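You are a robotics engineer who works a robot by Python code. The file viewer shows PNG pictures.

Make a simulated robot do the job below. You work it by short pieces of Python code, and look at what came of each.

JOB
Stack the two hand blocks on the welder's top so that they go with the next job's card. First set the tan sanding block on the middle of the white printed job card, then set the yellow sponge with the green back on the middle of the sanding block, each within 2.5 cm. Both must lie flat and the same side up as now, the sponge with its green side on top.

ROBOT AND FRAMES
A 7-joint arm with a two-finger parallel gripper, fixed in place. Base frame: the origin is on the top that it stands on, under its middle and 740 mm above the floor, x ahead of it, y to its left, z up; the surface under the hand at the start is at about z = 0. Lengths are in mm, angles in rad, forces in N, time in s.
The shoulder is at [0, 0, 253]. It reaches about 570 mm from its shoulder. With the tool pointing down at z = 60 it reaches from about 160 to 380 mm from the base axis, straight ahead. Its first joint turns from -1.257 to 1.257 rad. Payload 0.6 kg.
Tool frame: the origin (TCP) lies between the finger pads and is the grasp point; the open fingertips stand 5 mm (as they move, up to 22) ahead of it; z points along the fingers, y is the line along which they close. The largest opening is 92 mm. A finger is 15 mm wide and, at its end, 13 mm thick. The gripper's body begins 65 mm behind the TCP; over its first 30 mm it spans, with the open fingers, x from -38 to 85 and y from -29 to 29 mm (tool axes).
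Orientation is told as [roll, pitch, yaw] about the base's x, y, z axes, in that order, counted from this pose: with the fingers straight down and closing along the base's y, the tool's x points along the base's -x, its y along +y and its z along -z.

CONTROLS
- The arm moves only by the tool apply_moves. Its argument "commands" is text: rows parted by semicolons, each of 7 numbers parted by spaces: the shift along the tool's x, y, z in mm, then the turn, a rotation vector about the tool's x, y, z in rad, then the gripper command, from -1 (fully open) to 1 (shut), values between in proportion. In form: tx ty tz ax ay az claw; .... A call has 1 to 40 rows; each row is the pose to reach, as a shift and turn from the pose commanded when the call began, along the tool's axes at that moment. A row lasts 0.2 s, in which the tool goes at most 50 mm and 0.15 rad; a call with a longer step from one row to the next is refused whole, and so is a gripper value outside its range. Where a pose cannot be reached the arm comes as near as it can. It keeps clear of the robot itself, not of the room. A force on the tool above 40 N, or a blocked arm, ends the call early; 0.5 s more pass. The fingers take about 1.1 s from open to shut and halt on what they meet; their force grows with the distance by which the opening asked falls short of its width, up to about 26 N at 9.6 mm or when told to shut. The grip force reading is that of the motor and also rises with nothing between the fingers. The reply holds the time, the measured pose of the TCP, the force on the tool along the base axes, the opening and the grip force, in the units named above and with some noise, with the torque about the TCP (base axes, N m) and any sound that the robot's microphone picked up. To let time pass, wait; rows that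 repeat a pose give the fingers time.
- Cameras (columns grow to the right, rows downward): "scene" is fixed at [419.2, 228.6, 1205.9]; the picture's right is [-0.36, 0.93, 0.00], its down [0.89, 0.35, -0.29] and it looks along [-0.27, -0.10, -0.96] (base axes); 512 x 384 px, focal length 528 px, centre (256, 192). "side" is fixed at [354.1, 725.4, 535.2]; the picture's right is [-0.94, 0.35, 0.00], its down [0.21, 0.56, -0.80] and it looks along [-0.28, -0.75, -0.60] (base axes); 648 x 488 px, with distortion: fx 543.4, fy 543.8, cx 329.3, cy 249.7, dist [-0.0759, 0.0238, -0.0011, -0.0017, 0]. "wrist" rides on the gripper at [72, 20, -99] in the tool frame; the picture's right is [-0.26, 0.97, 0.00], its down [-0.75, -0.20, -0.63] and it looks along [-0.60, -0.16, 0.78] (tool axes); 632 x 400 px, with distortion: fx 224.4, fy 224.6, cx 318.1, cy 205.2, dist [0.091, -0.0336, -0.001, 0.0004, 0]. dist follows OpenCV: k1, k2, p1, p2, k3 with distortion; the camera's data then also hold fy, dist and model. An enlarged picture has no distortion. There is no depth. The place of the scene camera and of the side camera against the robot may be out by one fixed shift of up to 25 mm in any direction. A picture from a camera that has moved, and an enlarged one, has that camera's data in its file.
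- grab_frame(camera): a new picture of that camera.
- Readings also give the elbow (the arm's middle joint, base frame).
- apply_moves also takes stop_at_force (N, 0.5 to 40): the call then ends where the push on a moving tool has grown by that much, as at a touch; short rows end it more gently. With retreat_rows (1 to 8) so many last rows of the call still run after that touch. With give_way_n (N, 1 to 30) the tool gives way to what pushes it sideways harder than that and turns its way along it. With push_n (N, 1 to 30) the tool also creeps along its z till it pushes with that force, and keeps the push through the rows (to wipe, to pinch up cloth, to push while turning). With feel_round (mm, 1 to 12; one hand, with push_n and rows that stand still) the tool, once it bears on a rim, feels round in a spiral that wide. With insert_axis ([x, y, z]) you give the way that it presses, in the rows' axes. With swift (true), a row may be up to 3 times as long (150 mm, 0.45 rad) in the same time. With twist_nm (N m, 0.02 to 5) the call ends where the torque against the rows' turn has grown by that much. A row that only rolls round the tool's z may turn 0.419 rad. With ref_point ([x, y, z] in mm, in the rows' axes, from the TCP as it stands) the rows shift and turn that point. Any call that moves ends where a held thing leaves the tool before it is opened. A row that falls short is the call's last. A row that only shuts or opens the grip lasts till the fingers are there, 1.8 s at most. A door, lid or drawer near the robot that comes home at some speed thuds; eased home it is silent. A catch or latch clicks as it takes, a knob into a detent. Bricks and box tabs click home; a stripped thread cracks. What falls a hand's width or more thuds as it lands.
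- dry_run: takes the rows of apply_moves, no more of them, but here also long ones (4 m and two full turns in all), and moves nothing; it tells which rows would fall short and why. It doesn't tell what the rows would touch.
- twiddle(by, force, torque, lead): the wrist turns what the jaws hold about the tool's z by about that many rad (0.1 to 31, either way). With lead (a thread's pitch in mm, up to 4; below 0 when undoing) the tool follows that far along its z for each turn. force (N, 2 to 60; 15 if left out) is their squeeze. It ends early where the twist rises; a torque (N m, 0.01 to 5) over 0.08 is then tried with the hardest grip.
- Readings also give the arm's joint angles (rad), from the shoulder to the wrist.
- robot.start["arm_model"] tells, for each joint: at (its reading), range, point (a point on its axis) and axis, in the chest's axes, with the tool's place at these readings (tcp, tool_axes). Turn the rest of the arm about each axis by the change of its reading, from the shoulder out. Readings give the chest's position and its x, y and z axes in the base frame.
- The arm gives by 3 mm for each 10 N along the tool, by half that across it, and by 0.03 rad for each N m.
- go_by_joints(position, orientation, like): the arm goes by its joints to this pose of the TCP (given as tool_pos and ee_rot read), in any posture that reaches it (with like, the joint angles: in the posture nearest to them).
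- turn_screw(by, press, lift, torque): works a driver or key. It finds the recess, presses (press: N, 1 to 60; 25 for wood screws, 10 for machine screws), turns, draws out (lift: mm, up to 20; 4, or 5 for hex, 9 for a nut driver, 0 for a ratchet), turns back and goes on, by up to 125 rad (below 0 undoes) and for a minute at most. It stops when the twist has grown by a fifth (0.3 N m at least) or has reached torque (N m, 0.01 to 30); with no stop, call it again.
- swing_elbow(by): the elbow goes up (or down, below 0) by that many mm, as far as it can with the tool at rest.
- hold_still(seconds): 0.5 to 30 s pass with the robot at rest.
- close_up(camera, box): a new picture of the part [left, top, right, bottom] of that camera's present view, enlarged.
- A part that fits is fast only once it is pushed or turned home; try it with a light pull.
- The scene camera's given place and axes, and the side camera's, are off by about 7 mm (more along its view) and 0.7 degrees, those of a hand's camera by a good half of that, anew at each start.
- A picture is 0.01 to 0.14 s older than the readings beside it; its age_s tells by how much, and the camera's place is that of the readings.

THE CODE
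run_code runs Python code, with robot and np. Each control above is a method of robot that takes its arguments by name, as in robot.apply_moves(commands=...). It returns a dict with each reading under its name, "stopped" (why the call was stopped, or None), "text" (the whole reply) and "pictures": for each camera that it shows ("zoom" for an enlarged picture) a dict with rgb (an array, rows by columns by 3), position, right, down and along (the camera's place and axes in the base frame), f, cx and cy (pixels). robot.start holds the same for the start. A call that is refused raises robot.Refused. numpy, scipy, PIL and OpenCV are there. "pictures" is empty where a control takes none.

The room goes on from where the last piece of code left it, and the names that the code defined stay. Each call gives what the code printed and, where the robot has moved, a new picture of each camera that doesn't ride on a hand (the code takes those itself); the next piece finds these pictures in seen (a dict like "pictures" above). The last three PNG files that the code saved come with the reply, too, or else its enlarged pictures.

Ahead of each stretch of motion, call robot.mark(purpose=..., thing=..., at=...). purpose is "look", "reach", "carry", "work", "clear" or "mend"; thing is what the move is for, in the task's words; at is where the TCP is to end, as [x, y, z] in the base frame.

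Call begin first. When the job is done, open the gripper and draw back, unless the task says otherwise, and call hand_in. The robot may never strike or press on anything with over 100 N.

Request:
begin()

```text
The code runs in /workdir/runs/start0.
t: 0.0
tool_pos: [212.9, 129.0, 248.4]
ee_rot: [0.0, -0.001, 0.0]
ft_force: [0.2, -0.3, 0.2]
wrist_torque: [0.01, 0.0, 0.02]
opening: 91.8
grip_force: 0.1
joint angles: [-0.539, 0.185, 0.005, 1.522, 0.005, 1.435, 0.538]
elbow: [50.1, 30.5, 435.9]
chest position: [-1.4, 0.4, 253.9]
chest axes: [[1.0, 0.0002, 0.0], [-0.0002, 1.0, 0.0], [0.0, 0.0, 1.0]]
at 0 s; pictures: scene, side
```

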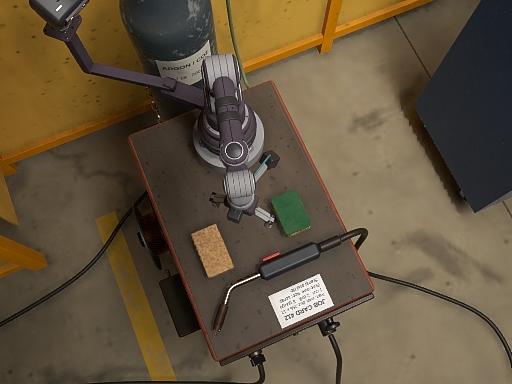

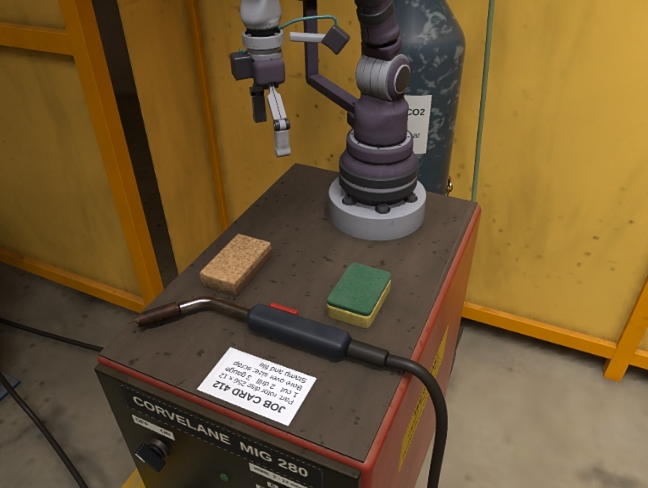

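```python
from PIL import Image
import cv2
print({k:v for k,v in robot.start.items() if k not in ('pictures',)})
for c,p in robot.start['pictures'].items():
    print(c,{k:v for k,v in p.items() if k!='rgb'})
w=robot.grab_frame(camera='wrist')
W0=w['pictures']['wrist']
print({k:v for k,v in W0.items() if k!='rgb'})
Image.fromarray(W0['rgb']).resize((1264,800),Image.LANCZOS).save('w0.png')
a=robot.close_up(camera='scene',box=[170,170,370,340]); A=a['pictures']['zoom']
b=robot.close_up(camera='side',box=[170,210,430,440]); B=b['pictures']['zoom']
for p in (A,B): print(p['rgb'].shape,{k:v for k,v in p.items() if k!='rgb'})
Image.fromarray(A['rgb']).save('a.png');Image.fromarray(B['rgb']).save('b.png')
```

```text
{'stopped': None, 'text': 't: 0.0\ntool_pos: [212.9, 129.0, 248.4]\nee_rot: [0.0, -0.001, 0.0]\nft_force: [0.2, -0.3, 0.2]\nwrist_torque: [0.01, 0.0, 0.02]\nopening: 91.8\ngrip_force: 0.1\njoint angles: [-0.539, 0.185, 0.005, 1.522, 0.005, 1.435, 0.538]\nelbow: [50.1, 30.5, 435.9]\nchest position: [-1.4, 0.4, 253.9]\nchest axes: [[1.0, 0.0002, 0.0], [-0.0002, 1.0, 0.0], [0.0, 0.0, 1.0]]', 't': 0.0, 'tool_pos': [212.9, 129.0, 248.4], 'ee_rot': [0.0, -0.001, 0.0], 'ft_force': [0.2, -0.3, 0.2], 'wrist_torque': [0.01, 0.0, 0.02], 'opening': 91.8, 'grip_force': 0.1, 'joint angles': [-0.539, 0.185, 0.005, 1.522, 0.005, 1.435, 0.538], 'elbow': [50.1, 30.5, 435.9], 'chest position': [-1.4, 0.4, 253.9], 'chest axes': [[1.0, 0.0002, 0.0], [-0.0002, 1.0, 0.0], [0.0, 0.0, 1.0]], 'arm_model': {'at': [-0.53948, 0.1857, 0.00436, 1.52175, 0.00611, 1.43414, 0.53774], 'range': [[-1.20428, 1.20428], [-1.46608, 2.05949], [-2.56563, 2.56563], [0.03491, 2.56563], [-1.46608, 1.46608], [-2.00713, 2.00713], [-3.00197, 3.00197]], 'point': [[0.0, 0.0, -103.0], [0.0, 0.0, 0.0], [9.0, 5.4, 56.0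], [49.1, 29.5, 182.6], [172.9, 104.4, 185.5], [213.0, 128.3, 179.1], [213.0, 128.3, 121.1]], 'axis': [[0.0, 0.0, -1.0], [-0.5137, 0.858, 0.0], [0.1584, 0.0948, 0.9828], [-0.5174, 0.8557, 0.0008], [-0.117, -0.0698, -0.9907], [-0.5123, 0.8588, 0.0], [0.0, 0.0, -1.0]], 'slides': [False, False, False, False, False, False, False], 'tcp': [213.0, 128.3, -4.9], 'tool_axes': [[-1.0, -0.0001, 0.0], [-0.0001, 1.0, 0.0], [0.0, 0.0, -1.0]]}}
scene {'position': array([ 419.2,  228.6, 1205.9]), 'right': array([-0.3649,  0.9311,  0.    ]), 'down': array([ 0.8918,  0.3495, -0.2875]), 'along': array([-0.2677, -0.1049, -0.9578]), 'f': 527.5, 'cx': 256.0, 'cy': 192.0, 'age_s': 0.065}
wrist {'position': array([142.4, 147.5, 347.7]), 'right': array([ 0.2612,  0.9653, -0.0014]), 'down': array([ 0.7541, -0.2032,  0.6246]), 'along': array([ 0.6026, -0.1641, -0.781 ]), 'f': 224.4, 'cx': 318.1, 'cy': 205.2, 'fy': 224.6, 'dist': array([ 0.091 , -0.0336, -0.001 ,  0.0004,  0.    ]), 'model': 'radial', 'age_s': 0.055}
side {'position': array([354.1, 725.4, 535.2]), 'right': array([-0.9377,  0.3475,  0.    ]), 'down': array([ 0.2081,  0.5615, -0.8009]), 'along': array([-0.2783, -0.751 , -0.5988]), 'f': 543.4, 'cx': 329.3, 'cy': 249.7, 'fy': 543.8, 'dist': array([-0.0759,  0.0238, -0.0011, -0.0017,  0.    ]), 'model': 'radial', 'age_s': 0.082}
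{'position': array([142.4, 147.5, 347.7]), 'right': array([ 0.2612,  0.9653, -0.0014]), 'down': array([ 0.7541, -0.2032,  0.6246]), 'along': array([ 0.6026, -0.1641, -0.781 ]), 'f': 224.4, 'cx': 318.1, 'cy': 205.2, 'fy': 224.6, 'dist': array([ 0.091 , -0.0336, -0.001 ,  0.0004,  0.    ]), 'model': 'radial', 'age_s': 0.055}
(384, 512, 3) {'position': array([ 419.2,  228.6, 1205.9]), 'right': array([-0.3649,  0.9311,  0.    ]), 'down': array([ 0.8918,  0.3495, -0.2875]), 'along': array([-0.2677, -0.1049, -0.9578]), 'f': 1191.6, 'cx': 224.4, 'cy': 49.7, 'age_s': 0.065}
(488, 648, 3) {'position': array([354.1, 725.4, 535.2]), 'right': array([-0.9377,  0.3475,  0.    ]), 'down': array([ 0.2081,  0.5615, -0.8009]), 'along': array([-0.2783, -0.751 , -0.5988]), 'f': 1137.1, 'cx': 386.0, 'cy': 83.2, 'age_s': 0.082}
at 0 s; pictures: w0.png, a.png, b.png
```

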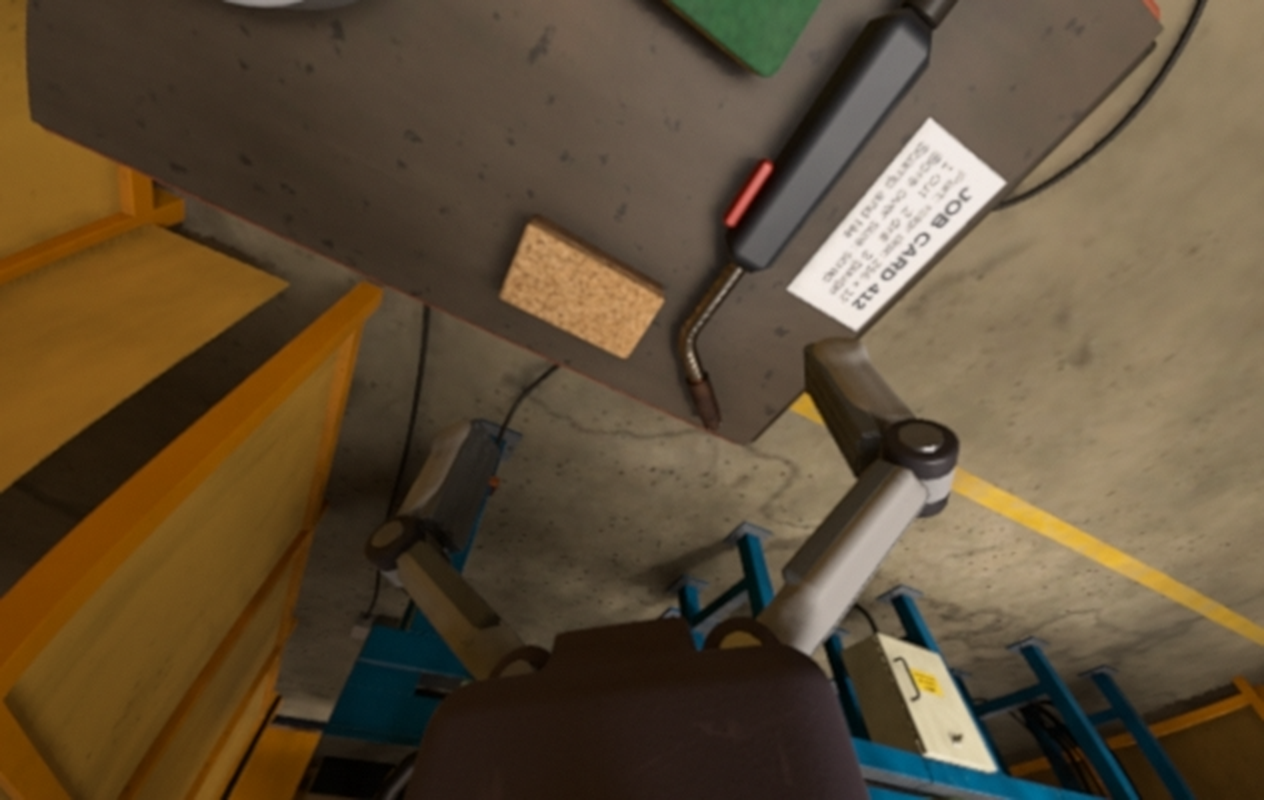

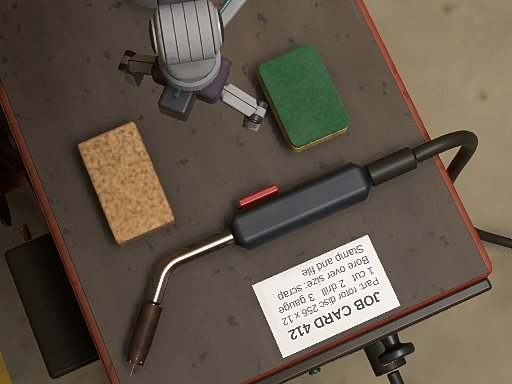

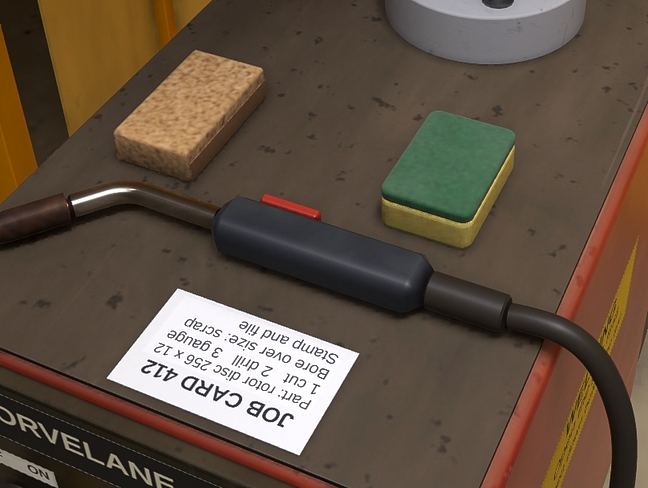

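```python
def zoom(cam,box):
    return robot.close_up(camera=cam,box=box)['pictures']['zoom']
Z={}
Z['sc_block']=zoom('scene',[170,218,256,282])
Z['sc_sponge']=zoom('scene',[248,182,334,246])
Z['sc_card']=zoom('scene',[256,268,344,334])
Z['si_block']=zoom('side',[182,224,290,305])
Z['si_sponge']=zoom('side',[305,255,413,336])
Z['si_card']=zoom('side',[188,334,326,438])
def mont(keys,fn):
    ims=[Z[k]['rgb'] for k in keys]
    h=max(i.shape[0] for i in ims)
    ims=[np.pad(i,((0,h-i.shape[0]),(0,0),(0,0))) for i in ims]
    Image.fromarray(np.hstack(ims)).save(fn)
mont(['sc_block','si_block'],'m1.png');mont(['sc_sponge','si_sponge'],'m2.png');mont(['sc_card','si_card'],'m3.png')
for k,p in Z.items(): print(k,p['rgb'].shape,p['f'],p['cx'],p['cy'])
```

```text
sc_block (384, 512, 3) 3140.6 512.0 -153.3
sc_sponge (384, 512, 3) 3140.6 47.6 61.0
sc_card (384, 512, 3) 3069.2 0.0 -442.2
si_block (488, 648, 3) 3239.2 882.2 154.8
si_sponge (488, 648, 3) 3246.8 145.1 -30.9
si_card (488, 648, 3) 2488.1 658.9 -386.6
at 0 s; pictures: m1.png, m2.png, m3.png
```

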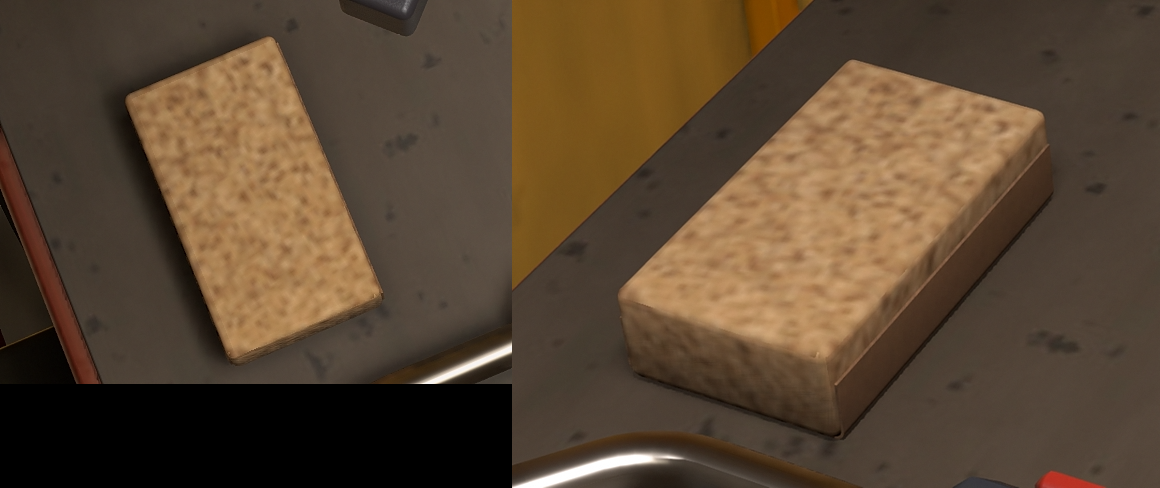

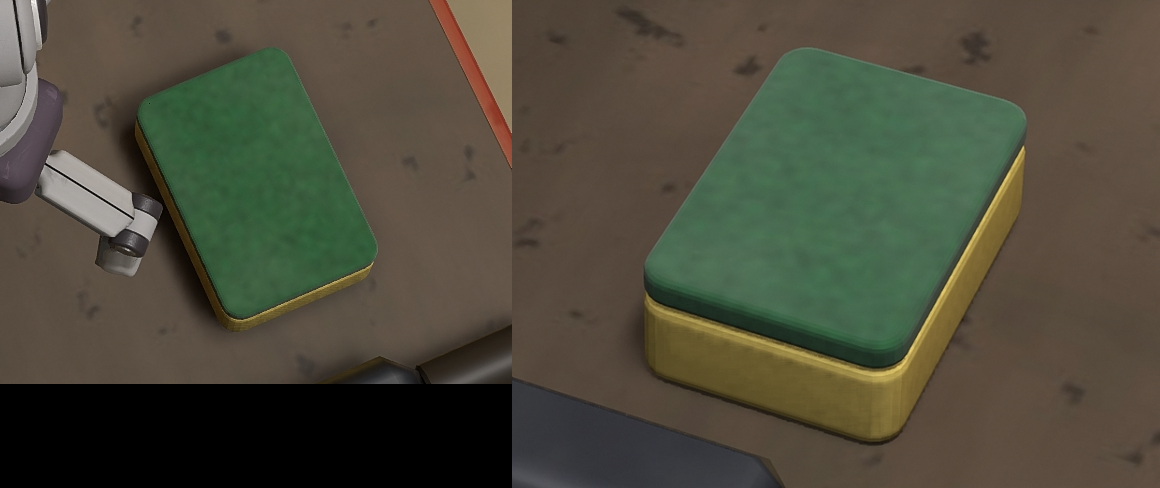

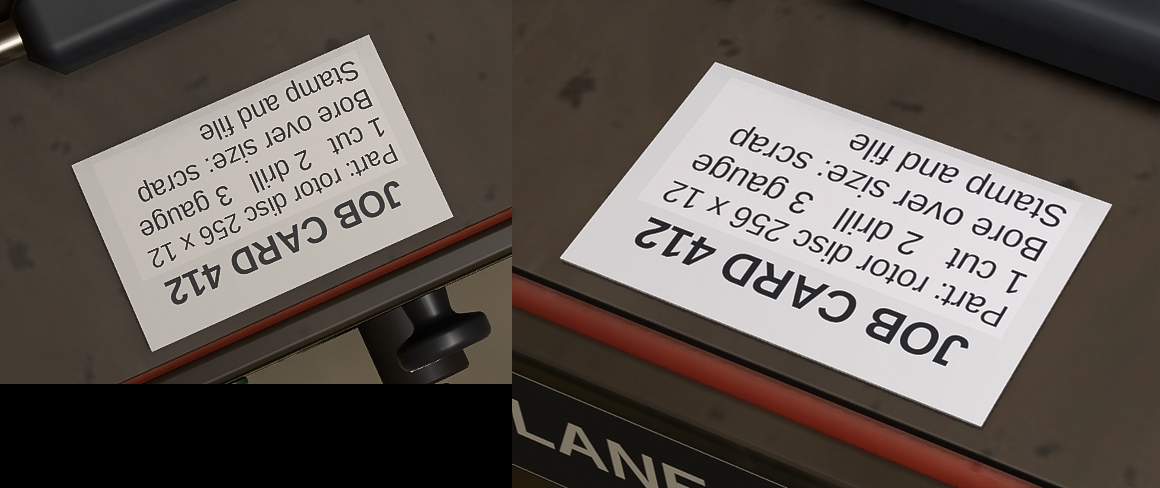

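```python
np.set_printoptions(precision=2,suppress=True,linewidth=150)
def ray(p,u,v):
    if 'dist' in p and p.get('dist') is not None:
        K=np.array([[p['f'],0,p['cx']],[0,p.get('fy',p['f']),p['cy']],[0,0,1]])
        x,y=cv2.undistortPointsIter(np.array([[[u,v]]],float),K,np.array(p['dist'],float),None,None,(3,100,1e-9))[0,0]
    else:
        x=(u-p['cx'])/p['f'];y=(v-p['cy'])/p.get('fy',p['f'])
    d=x*np.array(p['right'])+y*np.array(p['down'])+np.array(p['along'])
    return np.array(p['position'],float),d/np.linalg.norm(d)
def onz(p,u,v,z):
    o,d=ray(p,u,v);return o+d*(z-o[2])/d[2]
def tri(rays):
    A=np.zeros((3,3));b=np.zeros(3)
    for o,d in rays:
        M=np.eye(3)-np.outer(d,d);A+=M;b+=M@o
    x=np.linalg.solve(A,b)
    return x,[np.linalg.norm(np.cross(x-o,d)) for o,d in rays]
def proj(p,X):
    X=np.atleast_2d(np.array(X,float))-np.array(p['position'])
    c=np.stack([X@np.array(p['right']),X@np.array(p['down']),X@np.array(p['along'])],1)
    K=np.array([[p['f'],0,p['cx']],[0,p.get('fy',p['f']),p['cy']],[0,0,1]])
    dist=np.array(p['dist'],float) if p.get('dist') is not None else np.zeros(5)
    return cv2.projectPoints(c,np.zeros(3),np.zeros(3),K,dist)[0][:,0]
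card_sc=[(72,165),(369,35),(453,216),(152,351)]
card_si=[(716-512,62),(1112-512,204),(981-512,426),(560-512,259)]
card_w=[(787/2,289/2),(931/2,117/2),(1006/2,182/2),(856/2,331/2)]
blk_sc=[(124,96),(275,35),(381,293),(230,360)]
blk_si=[(850-512,58),(1046-512,111),(832-512,362),(616-512,295)]
blk_w=[(499/2,297/2),(528/2,222/2),(664/2,299/2),(626/2,360/2)]
sp_sc=[(131,102),(282,40),(383,258),(226,327)]
sp_si=[(792-512,40),(1037-512,103),(895-512,357),(633-512,275)]
for name,sc,si,w_,z in [('card',card_sc,card_si,card_w,0),('block',blk_sc,blk_si,blk_w,28),('sponge',sp_sc,sp_si,None,30)]:
    print(name)
    for i in range(4):
        print(onz(Z['sc_'+name],*sc[i],z),onz(Z['si_'+name],*si[i],z), onz(W0,*w_[i],z) if w_ else '', tri([ray(Z['sc_'+name],*sc[i]),ray(Z['si_'+name],*si[i])]))
```

```text
card
[300.56 212.06   0.  ] [304.17 211.74   0.  ] [321.67 224.22   0.  ] (array([302.41, 212.08,   0.55]), [np.float64(1.7950333072870368), np.float64(1.795033307287238)])
[211.2  302.44   0.  ] [213.87 300.76   0.  ] [231.01 315.32   0.  ] (array([212.93, 302.17,   1.84]), [np.float64(1.3915628326040257), np.float64(1.391562832603984)])
[265.06 355.73   0.  ] [267.78 355.81   0.  ] [284.84 368.35   0.  ] (array([266.4 , 355.67,  -0.11]), [np.float64(1.3447045522209131), np.float64(1.3447045522209091)])
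[354.59 265.45   0.  ] [358.03 267.16   0.  ] [375.95 277.84   0.  ] (array([356.28, 265.61,  -1.57]), [np.float64(1.7729387493485085), np.float64(1.7729387493484965)])
block
[236.83  -2.25  28.  ] [242.07  -3.52  28.  ] [257.17   9.26  28.  ] (array([239.68,  -2.06,  29.29]), [np.float64(2.621812677230631), np.float64(2.6218126772306602)])
[193.66  42.31  28.  ] [198.55  38.79  28.  ] [213.49  52.31  28.  ] (array([196.85,  42.62,  31.09]), [np.float64(2.5640029090771215), np.float64(2.564002909077159)])
[270.88 117.64  28.  ] [274.33 120.38  28.  ] [290.41 128.82  28.  ] (array([272.27, 117.4 ,  25.66]), [np.float64(1.6695315334817376), np.float64(1.6695315334817005)])
[314.66  74.58  28.  ] [318.86  76.71  28.  ] [334.83  86.17  28.  ] (array([316.64,  74.44,  26.45]), [np.float64(2.1093810016829817), np.float64(2.1093810016829493)])
sponge
[ 94.21 136.13  30.  ] [ 97.75 131.66  30.  ]  (array([ 97.45, 136.06,  33.9 ]), [np.float64(2.125760318045939), np.float64(2.1257603180459337)])
[ 49.04 182.17  30.  ] [ 50.71 175.94  30.  ]  (array([ 52.41, 182.02,  35.66]), [np.float64(1.5578219203493129), np.float64(1.5578219203492982)])
[117.07 248.43  30.  ] [119.76 246.41  30.  ]  (array([119.03, 248.1 ,  31.83]), [np.float64(1.4805907430138774), np.float64(1.4805907430138714)])
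[164.31 201.77  30.  ] [165.48 200.4   30.  ]  (array([165.27, 201.7 ,  31.29]), [np.float64(0.6709817696855942), np.float64(0.670981769685592)])
at 0 s; pictures: none, as the robot has not moved
```

```python
Z['sc_base']=zoom('scene',[170,95,290,185])
Z['si_base']=zoom('side',[310,150,444,250])
Z['sc_hand']=zoom('scene',[190,145,310,235])
Z['si_hand']=zoom('side',[190,0,410,165])
Z['sc_torch']=zoom('scene',[235,225,375,330])
Z['si_torch']=zoom('side',[230,280,400,408])
mont(['sc_base','si_base'],'m1.png');mont(['sc_hand','si_hand'],'m2.png');mont(['sc_torch','si_torch'],'m3.png')
```

```text
at 0 s; pictures: m1.png, m2.png, m3.png
```

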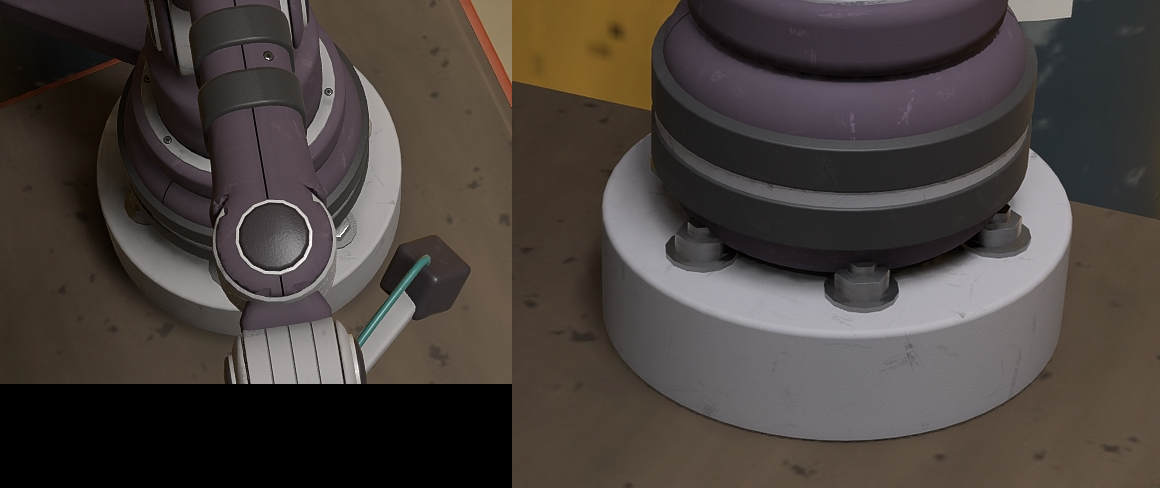

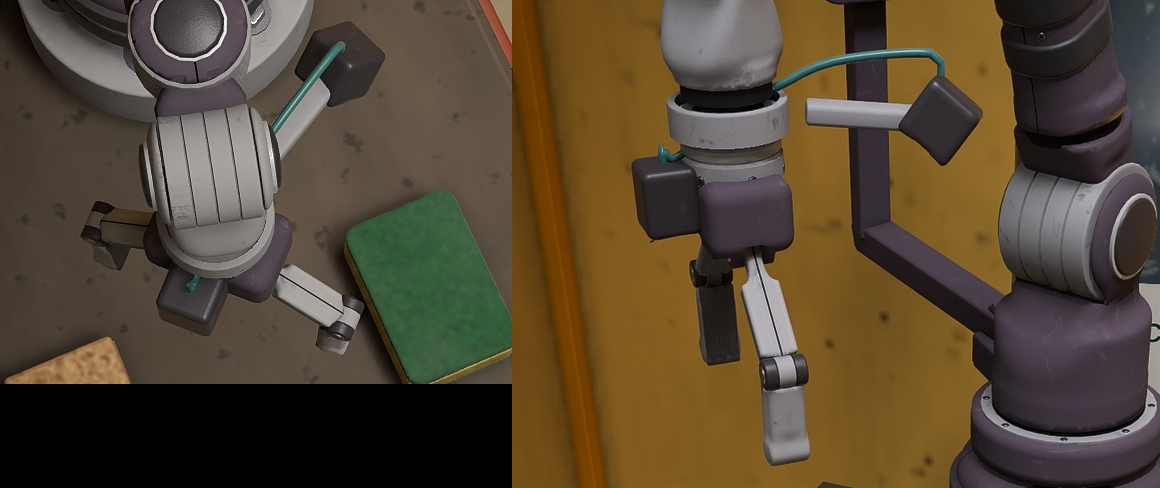

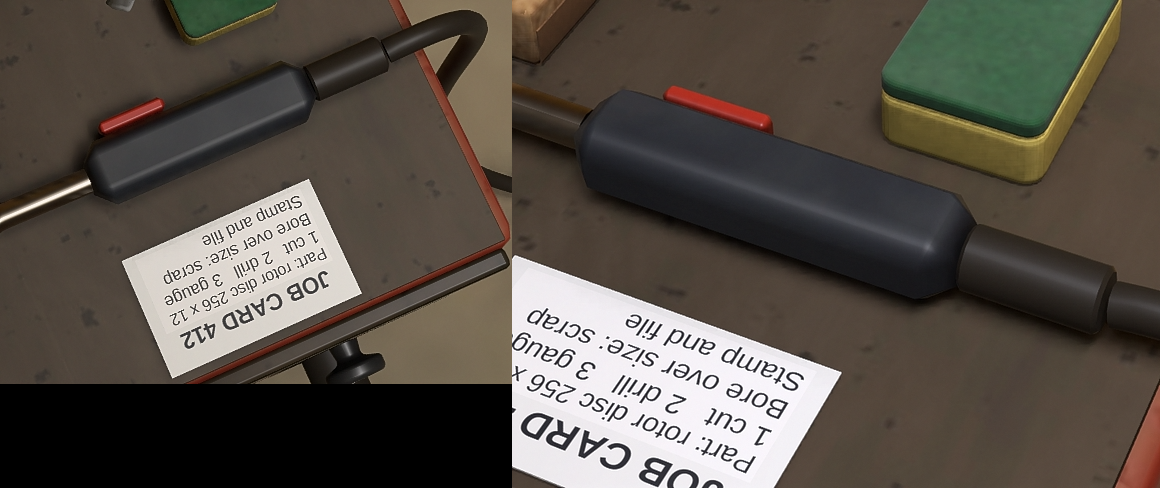

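```python
from scipy.optimize import least_squares
from scipy.spatial.transform import Rotation as Rot
base_si=[(612-512,345),(640-512,378),(700-512,414),(770-512,434),(840-512,440),(920-512,431),(990-512,404),(1040-512,365)]
base_sc=[(122,262),(150,300),(190,326),(235,336),(345,306),(380,268)]
for k,pts in (('si_base',base_si),('sc_base',base_sc)):
    P=np.array([onz(Z[k],*q,0) for q in pts])[:,:2]
    r=least_squares(lambda c:np.linalg.norm(P-c[:2],axis=1)-c[2],[0,0,80]);print(k,r.x,r.fun)
print('tip +y',tri([ray(Z['sc_hand'],330,349),ray(Z['si_hand'],787-512,459)]))
print('tip -y',tri([ray(Z['sc_hand'],112,262),ray(Z['si_hand'],721-512,361)]))
print('cam',tri([ray(Z['sc_hand'],341,64),ray(Z['si_hand'],941-512,121)]))
Z['w_block']=zoom('wrist',[230,95,358,190])
Z['w_card']=zoom('wrist',[350,45,550,175])
Z['w_sp']=zoom('wrist',[300,0,440,88])
for k in ('w_block','w_card','w_sp'):
    Image.fromarray(Z[k]['rgb']).save(k+'.png');print(Z[k]['rgb'].shape)
```

```text
si_base [-10.31 -19.89  83.77] [-0.16 -0.21  0.22  0.38  0.28 -0.25 -1.02  0.75]
sc_base [-14.12 -11.5   84.07] [-0.32  0.3   0.47 -0.5  -0.11  0.15]
tip +y (array([205.58, 167.72, 243.62]), [np.float64(0.12698531947756614), np.float64(0.1269853194775634)])
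tip -y (array([205.07,  63.56, 243.56]), [np.float64(0.9491385017110043), np.float64(0.9491385017110102)])
cam (array([124.62, 136.68, 361.12]), [np.float64(3.0778385988624923), np.float64(3.0778385988624213)])
(396, 632, 3)
(396, 632, 3)
(396, 632, 3)
at 0 s; pictures: w_block.png, w_card.png, w_sp.png
```

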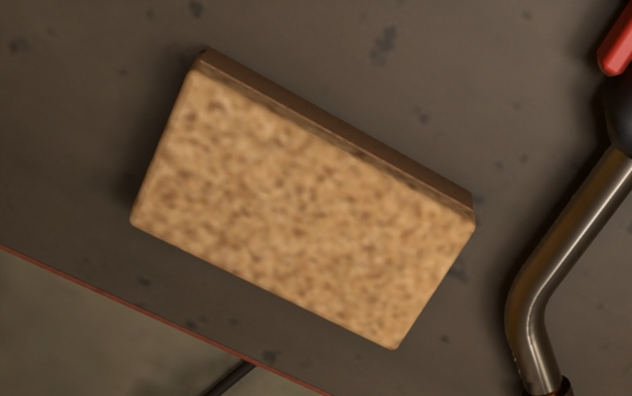

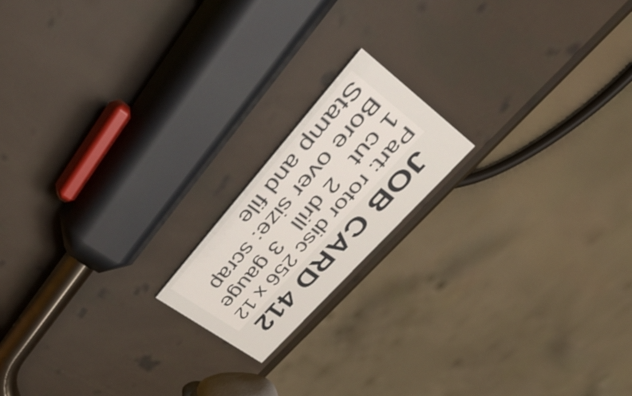

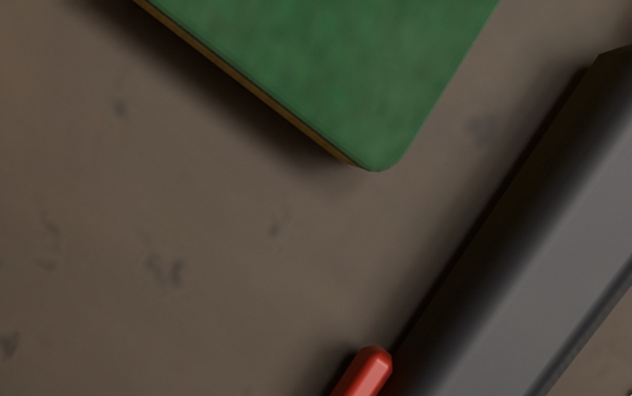

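```python
R0=np.diag([-1.,1,-1])
def Rof(rpy): return Rot.from_euler('xyz',rpy).as_matrix()@R0
p0=np.array(robot.start['tool_pos']);Rs=Rof(robot.start['ee_rot'])
Z['w_fr']=zoom('wrist',[380,150,500,225]);Z['w_fl']=zoom('wrist',[170,195,290,270])
for k,s in (('w_fr',1),('w_fl',-1)):
    im=Z[k]['rgb'].copy()
    for x in (-7.5,7.5):
        for y in (46,59):
            for z in (5,-20):
                u,v=proj(Z[k],p0+Rs@np.array([x,s*y,z]))[0]
                cv2.circle(im,(int(round(u)),int(round(v))),3,(255,0,0) if y==46 else (0,255,0),-1)
    Image.fromarray(im).save(k+'.png')
card_wz=[(155,298),(361,48),(475,146),(263,363)]
blk_wz=[(128,222),(193,66),(477,224),(395,352)]
def adj(p,dp,dr):
    q=dict(p);R=Rot.from_rotvec(dr).as_matrix()
    q['position']=np.array(p['position'])+dp
    for k in ('right','down','along'): q[k]=R@np.array(p[k])
    return q
def rect(c,yaw,L,Wd,z,signs):
    a=np.array([np.cos(yaw),np.sin(yaw)]);b=np.array([-a[1],a[0]])
    return np.array([[*(np.array(c)+s*a*L/2+t*b*Wd/2),z] for s,t in signs])
S_card=[(-1,-1),(-1,1),(1,1),(1,-1)]
def unpack(x):
    sh=x[0:3]
    return (lambda p:adj(p,sh+x[3:6],x[6:9])),(lambda p:adj(p,sh+x[9:12],x[12:15])),(lambda p,R=Rs:adj(p,R@x[15:18],R@x[18:21]))
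def rerr(p,uv,X):
    o,d=ray(p,*uv);return np.cross(X-o,d)
def res(x):
    sc,si,wr=unpack(x);r=[]
    r+=[x[0:3]/14,x[3:6]/5,x[6:9]/0.008,x[9:12]/5,x[12:15]/0.008,x[15:18]/2.5,x[18:21]/0.005]
    C=rect(x[21:23],x[23],x[24],x[25],0.6,S_card);Bk=rect(x[26:28],x[28],x[29],x[30],x[31],S_card);Sp=rect(x[32:34],x[34],x[35],x[36],x[37],S_card)
    for i in range(4):
        r+=[rerr(sc(Z['sc_card']),card_sc[i],C[i])/0.4,rerr(si(Z['si_card']),card_si[i],C[i])/0.4,rerr(wr(Z['w_card']),card_wz[i],C[i])/0.5]
        r+=[rerr(sc(Z['sc_block']),blk_sc[i],Bk[i])/1,rerr(si(Z['si_block']),blk_si[i],Bk[i])/1,rerr(wr(Z['w_block']),blk_wz[i],Bk[i])/1]
        r+=[rerr(sc(Z['sc_sponge']),sp_sc[i],Sp[i])/1.3,rerr(si(Z['si_sponge']),sp_si[i],Sp[i])/1.3]
    for f,k,pts in ((si,'si_base',base_si),(sc,'sc_base',base_sc)):
        P=np.array([onz(f(Z[k]),*q,0) for q in pts])[:,:2];r.append((np.linalg.norm(P-[-0.7,0.2],axis=1)-x[38])/1)
    for s,a,b in ((1,(330,349),(787-512,459)),(-1,(112,262),(721-512,361))):
        X=p0+Rs@np.array([0,s*52.4,4]);r+=[rerr(sc(Z['sc_hand']),a,X)/2,rerr(si(Z['si_hand']),b,X)/1.5]
    return np.concatenate(r)
x0=np.r_[np.zeros(21),300,296,0.78,76,127,270,70,0.77,108,62,28,120,203,0.77,95,65,31,84]
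sol=least_squares(res,x0,x_scale='jac');X=sol.x
sd=np.sqrt(np.diag(np.linalg.inv(sol.jac.T@sol.jac)))
np.set_printoptions(precision=3)
print(sol.cost,len(sol.fun));print(X[:21]);print('card',X[21:26],sd[21:26]);print('block',X[26:32],sd[26:32]);print('sponge',X[32:38],sd[32:38],X[38])
```

```text
15.557110850692377 143
[ 3.291 12.489  8.139 -1.9    2.28   1.488 -0.001 -0.011  0.003  2.32  -0.687 -0.449  0.008 -0.013 -0.005  5.067  1.115 -0.804 -0.002  0.007  0.001]
card [296.177 297.877   0.785  76.599 127.735] [1.235 1.524 0.004 0.389 0.533]
block [267.267  70.562   0.786 109.264  62.086  26.414] [0.995 1.104 0.006 0.761 0.669 0.93 ]
sponge [118.26  205.087   0.778  95.854  65.387  29.871] [0.983 1.143 0.009 1.136 0.976 1.239] 84.01372782583387
at 0 s; pictures: w_fr.png, w_fl.png
```

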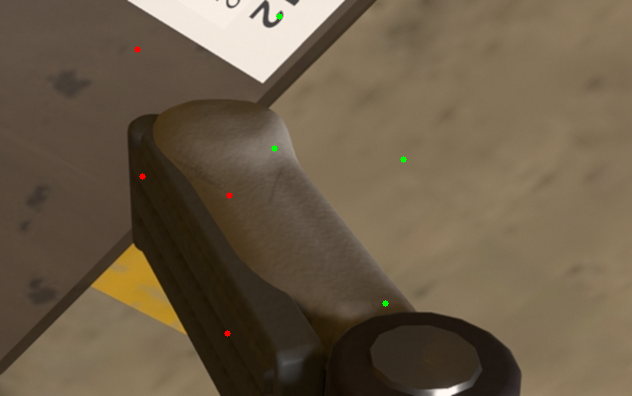

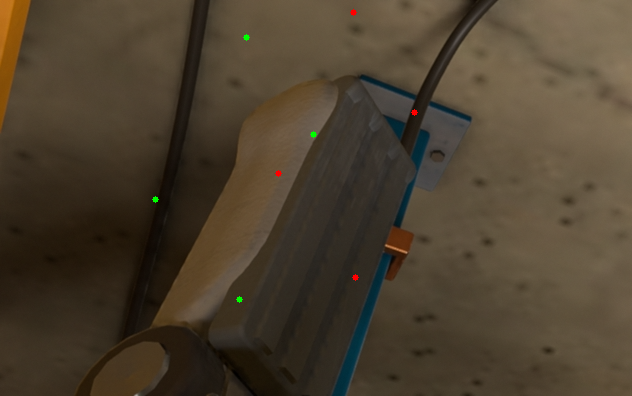

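```python
sc,si,wr=unpack(X)
U=np.array([1,1,0])/2**.5;V=np.array([-1,1,0])/2**.5
def uv(P): return np.array([P@U,P@V,P[2]])
print('card',uv(np.r_[X[21:23],0]),'block',uv(np.r_[X[26:28],0]),'sponge',uv(np.r_[X[32:34],0]))
for q in [(125,383),(510,208),(145,383),(510,218),(510,232),(510,252)]: print('edge sc',uv(onz(sc(Z['sc_card']),*q,0)))
for q in [(2,268),(1020-512,486),(2,277),(1000-512,486)]: print('edge si',uv(onz(si(Z['si_card']),*q,0)))
for q in [(262,372),(450,187),(628,4),(460,187)]: print('edge w',uv(onz(wr(Z['w_card']),*q,0)))
a=tri([ray(sc(Z['sc_torch']),90,180),ray(si(Z['si_torch']),586-512,135)]);print('torch neck',uv(a[0]),a[1])
a=tri([ray(sc(Z['sc_torch']),311,84),ray(si(Z['si_torch']),962-512,256)]);print('torch end',uv(a[0]),a[1])
for q in [(120,203),(308,120),(98,142),(283,60),(104,121),(160,98)]: print('torch',uv(onz(sc(Z['sc_torch']),*q,19)))
def Rl(yaw,lean):
    return Rot.from_euler('xyz',[0,-lean,yaw]).as_matrix()@R0
def rowtxt(pc,Rc,p,R,g):
    t=Rc.T@(np.array(p)-pc);a=Rot.from_matrix(Rc.T@R).as_rotvec()
    return ' '.join(f'{v:.2f}' for v in t)+' '+' '.join(f'{v:.4f}' for v in a)+f' {g:.3f}'
for deg in (12,15,18,20,24):
    R=Rl(np.pi/4,np.radians(deg))
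    pts=[(255,58,80),(267,70,22),(267,70,100),(296,298,100),(296,298,22),(296,298,50),(296,298,130),(118,205,100),(118,205,23)]
    d=robot.dry_run(commands=';'.join(rowtxt(p0,Rs,p,R,-1) for p in pts));print(deg,R[:,2],d['text'])
```

```text
card [420.06    1.202   0.   ] block [ 238.881 -139.091    0.   ] sponge [228.641  61.396   0.   ]
edge sc [464.836 -77.022   0.   ]
edge sc [464.317  86.866   0.   ]
edge sc [467.877 -70.004   0.   ]
edge sc [467.738  85.192   0.   ]
edge sc [472.518  82.854   0.   ]
edge sc [479.326  79.525   0.   ]
edge si [465.759 -72.5     0.   ]
edge si [469.223  81.488   0.   ]
edge si [468.186 -70.721   0.   ]
edge si [471.23   76.986   0.   ]
edge w [462.669 -66.85    0.   ]
edge w [464.999  48.09    0.   ]
edge w [463.868 129.75   -0.   ]
edge w [469.08  50.43   0.  ]
torch neck [330.147 -62.216  13.958] [np.float64(0.9626294314785983), np.float64(0.9626294314785732)]
torch end [330.817  88.286  16.772] [np.float64(1.4218212127603578), np.float64(1.42182121276035)]
torch [350.354 -50.464  19.   ]
torch [349.968  77.654  19.   ]
torch [310.486 -47.833  19.   ]
torch [309.456  79.464  19.   ]
torch [299.963 -39.159  19.   ]
torch [300.665  -1.256  19.   ]
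12 [ 0.147  0.147 -0.978] would fall short: row 7 (row 7: the arm is stretched; short by 10.0 mm and 0.0 rad; another posture of the arm reaches the last pose)
15 [ 0.183  0.183 -0.966] every row is in reach
18 [ 0.219  0.219 -0.951] every row is in reach
20 [ 0.242  0.242 -0.94 ] every row is in reach
24 [ 0.288  0.288 -0.914] every row is in reach
at 0 s; pictures: scene, side
```

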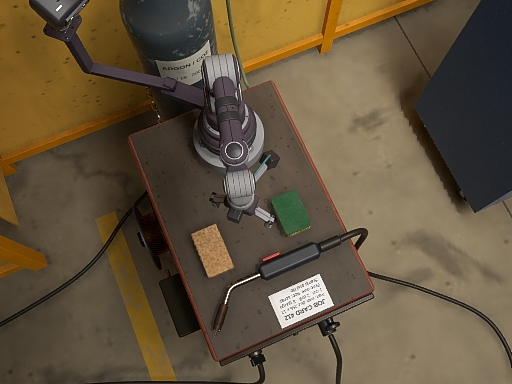

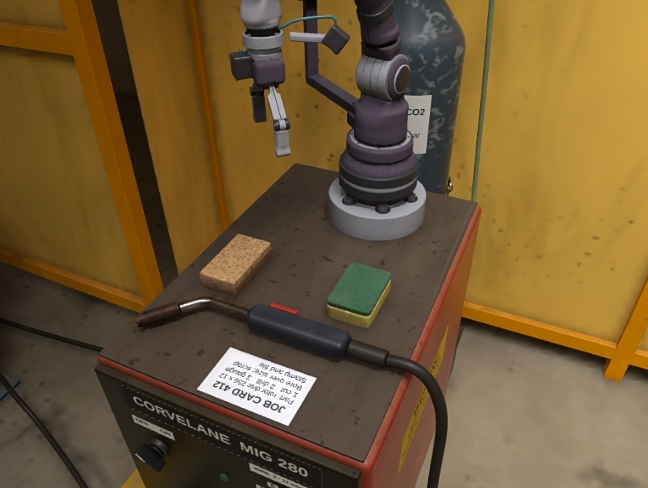

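```python
from scipy.spatial.transform import Slerp
from scipy.interpolate import BSpline
cmd={'p':p0.copy(),'R':Rof([0,0,0]),'g':-1.0}
RG=Rl(np.pi/4,np.radians(20));TZ=RG[:,2]
def P(u,v,z): return u*U+v*V+np.array([0,0,z])
def curve(ctrl,n,ease='both'):
    ctrl=np.array(ctrl,float);k=min(3,len(ctrl)-1);m=len(ctrl)
    t=np.r_[np.zeros(k),np.linspace(0,1,m-k+1),np.ones(k)]
    d=BSpline(t,ctrl,k)(np.linspace(0,1,600));s=np.r_[0,np.cumsum(np.linalg.norm(np.diff(d,axis=0),axis=1))]
    x=np.arange(1,n+1)/n;f=(1-np.cos(np.pi*x))/2
    return np.stack([np.interp(f*s[-1],s,d[:,i]) for i in range(3)],1),f
def plan(ctrl,n,R=None,g=None):
    pts,f=curve([cmd['p']]+list(ctrl),n)
    R=cmd['R'] if R is None else R;g=cmd['g'] if g is None else g
    Rr=Slerp([0,1],Rot.from_matrix([cmd['R'],R]))(np.clip(f,0,1)).as_matrix()
    return [(p,r,cmd['g']+(g-cmd['g'])*ff) for p,r,ff in zip(pts,Rr,f)]
def text(rows): return ';'.join(rowtxt(cmd['p'],cmd['R'],*r) for r in rows)
def run(rows,**kw):
    global last
    last=robot.apply_moves(commands=text(rows),**kw)
    if last['stopped'] is None: cmd.update(p=np.array(rows[-1][0],float),R=rows[-1][1],g=rows[-1][2])
    else: cmd.update(p=np.array(last['tool_pos'],float),R=Rof(last['ee_rot']))
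    print(last['text'],'\nstopped',last['stopped'],'cmd',cmd['p'],'uv meas',uv(np.array(last['tool_pos'])))
    return last
gB=P(237.2,-139.1,22)
pre=gB-TZ*55
rows=plan([gB-TZ*150,pre],12,RG)
print(robot.dry_run(commands=text(rows))['text'])
robot.mark(purpose='reach',thing='tan sanding block',at=[round(float(v),1) for v in gB])
run(rows)
W1=robot.grab_frame(camera='wrist')['pictures']['wrist']
def overlay(p,polys,fn,s=2):
    im=cv2.resize(p['rgb'],None,fx=s,fy=s,interpolation=cv2.INTER_CUBIC)
    for Q in polys:
        q=proj(p,Q)*s
        cv2.polylines(im,[np.round(q).astype(np.int32)],True,(0,255,255),1)
    Image.fromarray(im).save(fn)
Cq=rect(X[21:23],X[23],X[24],X[25],0.6,S_card);Bq=rect(X[26:28],X[28],X[29],X[30],X[31],S_card);Sq=rect(X[32:34],X[34],X[35],X[36],X[37],S_card)
R1=Rof(last['ee_rot'])
overlay(wr(W1,R1),[Bq],'w1.png')
```

```text
every row is in reach
t: 2.9
tool_pos: [252.6, 55.6, 74.4]
ee_rot: [-0.001, -0.351, 0.784]
ft_force: [1.2, 0.2, -0.3]
wrist_torque: [-0.02, -0.02, 0.02]
opening: 91.8
grip_force: 0.0
joint angles: [-0.209, 0.511, -0.271, 2.225, -0.384, 0.154, -0.684]
elbow: [108.7, 17.3, 406.6]
joints allow a turn about the tool's z of: [3.665, -2.269]
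chest position: [-1.4, 0.4, 253.9]
chest axes: [[1.0, 0.0, 0.0], [0.0, 1.0, 0.0], [0.0, 0.0, 1.0]] 
stopped None cmd [252.783  56.066  73.683] uv meas [ 217.93 -139.3    74.4 ]
at 3 s; pictures: scene, side, w1.png
```

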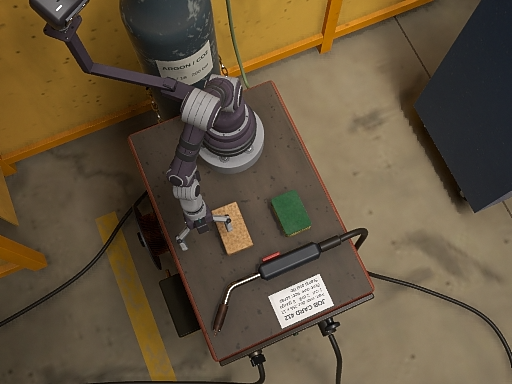

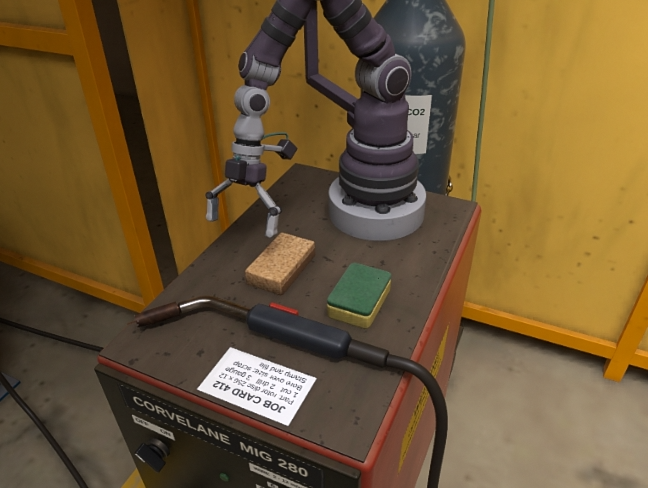

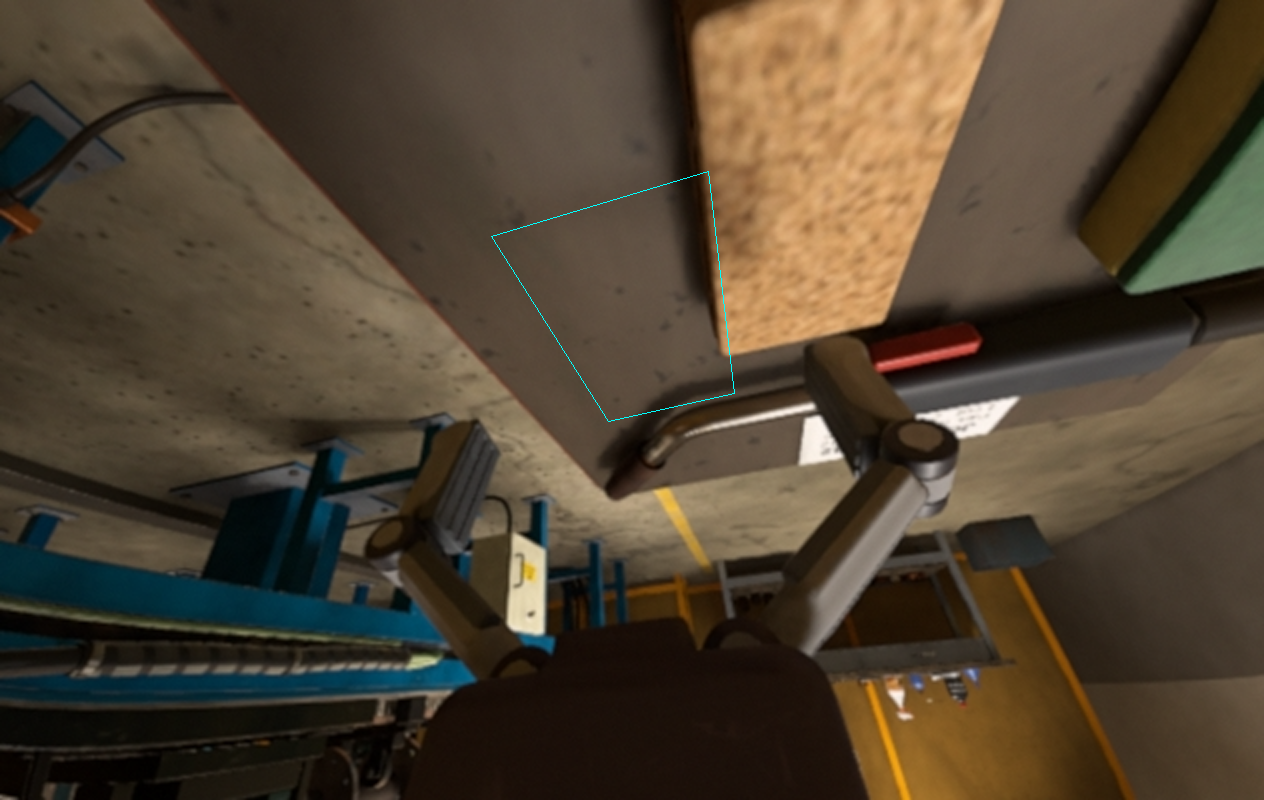

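```python
Z['sc_block2']=zoom('scene',[192,196,278,260])
Z['si_block2']=zoom('side',[226,222,334,303])
Z['sc_sponge2']=zoom('scene',[248,182,334,246])
Z['si_sponge2']=zoom('side',[305,255,413,336])
Z['sc_card2']=zoom('scene',[256,268,344,334])
Z['si_card2']=zoom('side',[188,334,326,438])
mont(['sc_block2','si_block2'],'m1.png');mont(['sc_sponge2','si_sponge2'],'m2.png');mont(['sc_card2','si_card2'],'m3.png')
```

```text
at 3 s; pictures: m1.png, m2.png, m3.png
```

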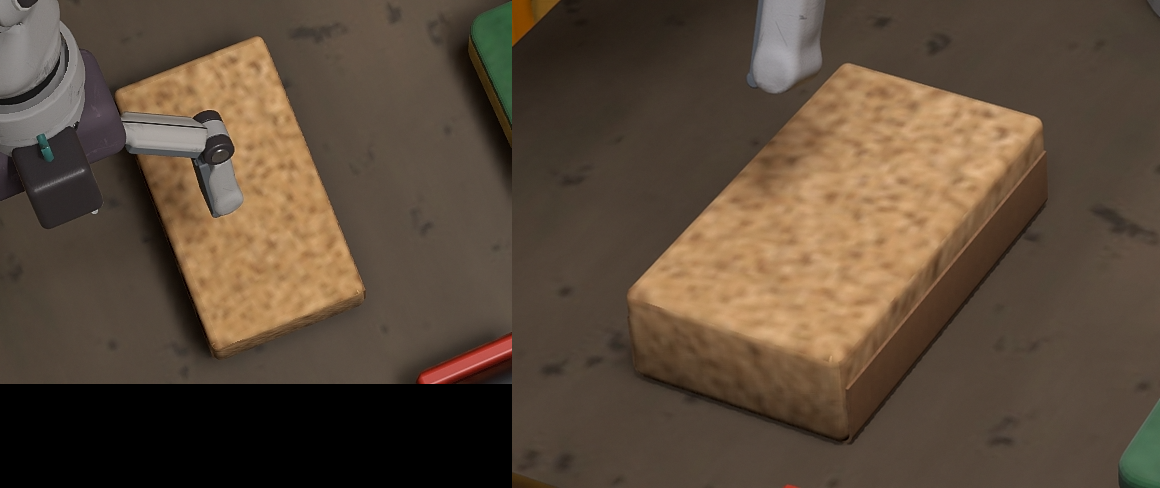

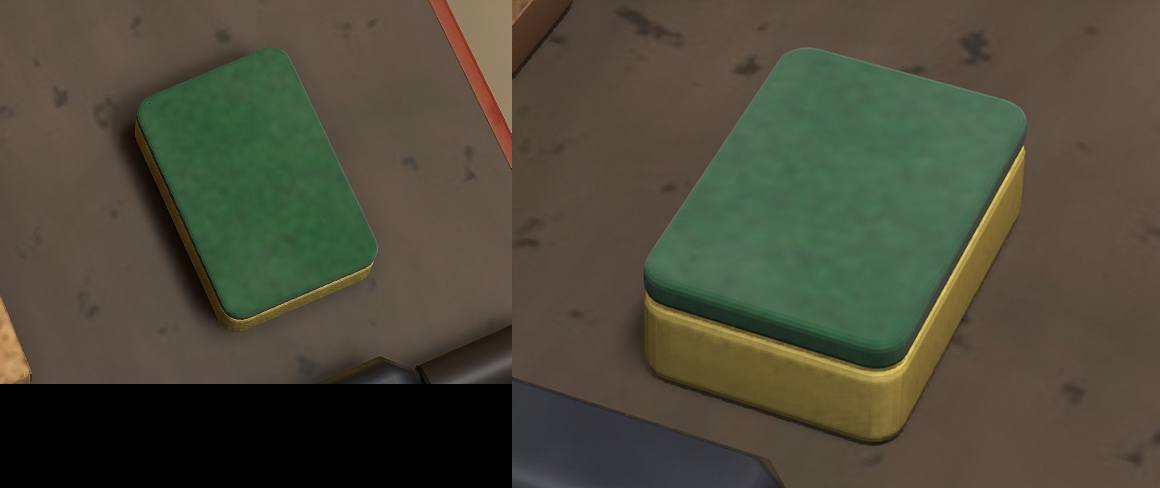

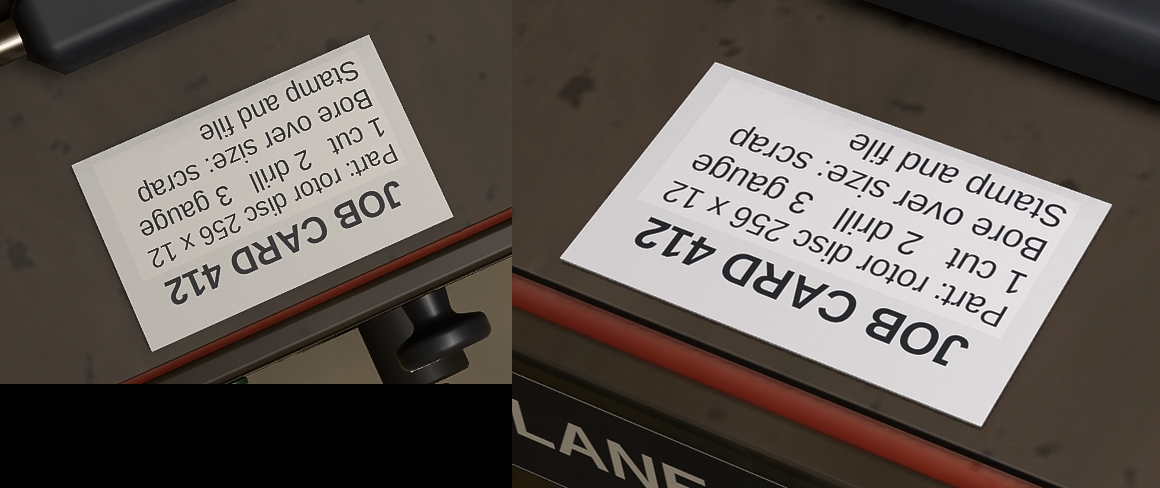

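```python
b2_sc=[(113,91),(262,35),(364,290),(214,353)]
b2_si=[(845-512,61),(1044-512,117),(843-512,367),(625-512,296)]
b2_w={0:(692/2,22/2),2:(886/2,319/2),3:(724/2,356/2)}
Q=[]
for i in range(4):
    a=uv(onz(sc(Z['sc_block2']),*b2_sc[i],26.4));b=uv(onz(si(Z['si_block2']),*b2_si[i],26.4))
    c=uv(onz(wr(W1,R1),*b2_w[i],26.4)) if i in b2_w else None
    print(a,b,c);Q.append((a+b)/2)
Q=np.array(Q);cB=Q.mean(0);d=Q[2]+Q[3]-Q[0]-Q[1];print(cB,np.degrees(np.arctan2(d[1],d[0])))
gB=P(cB[0]-1.7,cB[1],22)
rows=plan([gB-TZ*55+np.array([0,0,0])-V*12+U*8,gB-TZ*55+U*5,gB-TZ*35+U*2,gB],10,RG)
for r in rows: print(uv(r[0]))
print(robot.dry_run(commands=text(rows))['text'])
```

```text
[ 151.863 -107.438   26.4  ] [ 152.07  -107.209   26.4  ] [ 153.568 -107.835   26.4  ]
[154.176 -45.316  26.4  ] [153.402 -46.304  26.4  ] None
[263.04 -48.7   26.4 ] [264.485 -46.991  26.4  ] [264.178 -48.885  26.4  ]
[ 262.588 -110.765   26.4  ] [ 262.647 -109.545   26.4  ] [ 263.566 -110.275   26.4  ]
[208.034 -77.783  26.4  ] -1.2636790890860485
[ 217.222 -136.581   73.683]
[ 213.848 -129.265   73.681]
[ 208.639 -117.85    73.661]
[ 202.21  -103.405   73.523]
[195.636 -87.21   72.477]
[195.751 -78.415  59.715]
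[199.736 -77.848  44.43 ]
[203.223 -77.788  32.376]
[205.53  -77.783  24.657]
[206.334 -77.783  22.   ]
every row is in reach
at 3 s; pictures: scene, side
```

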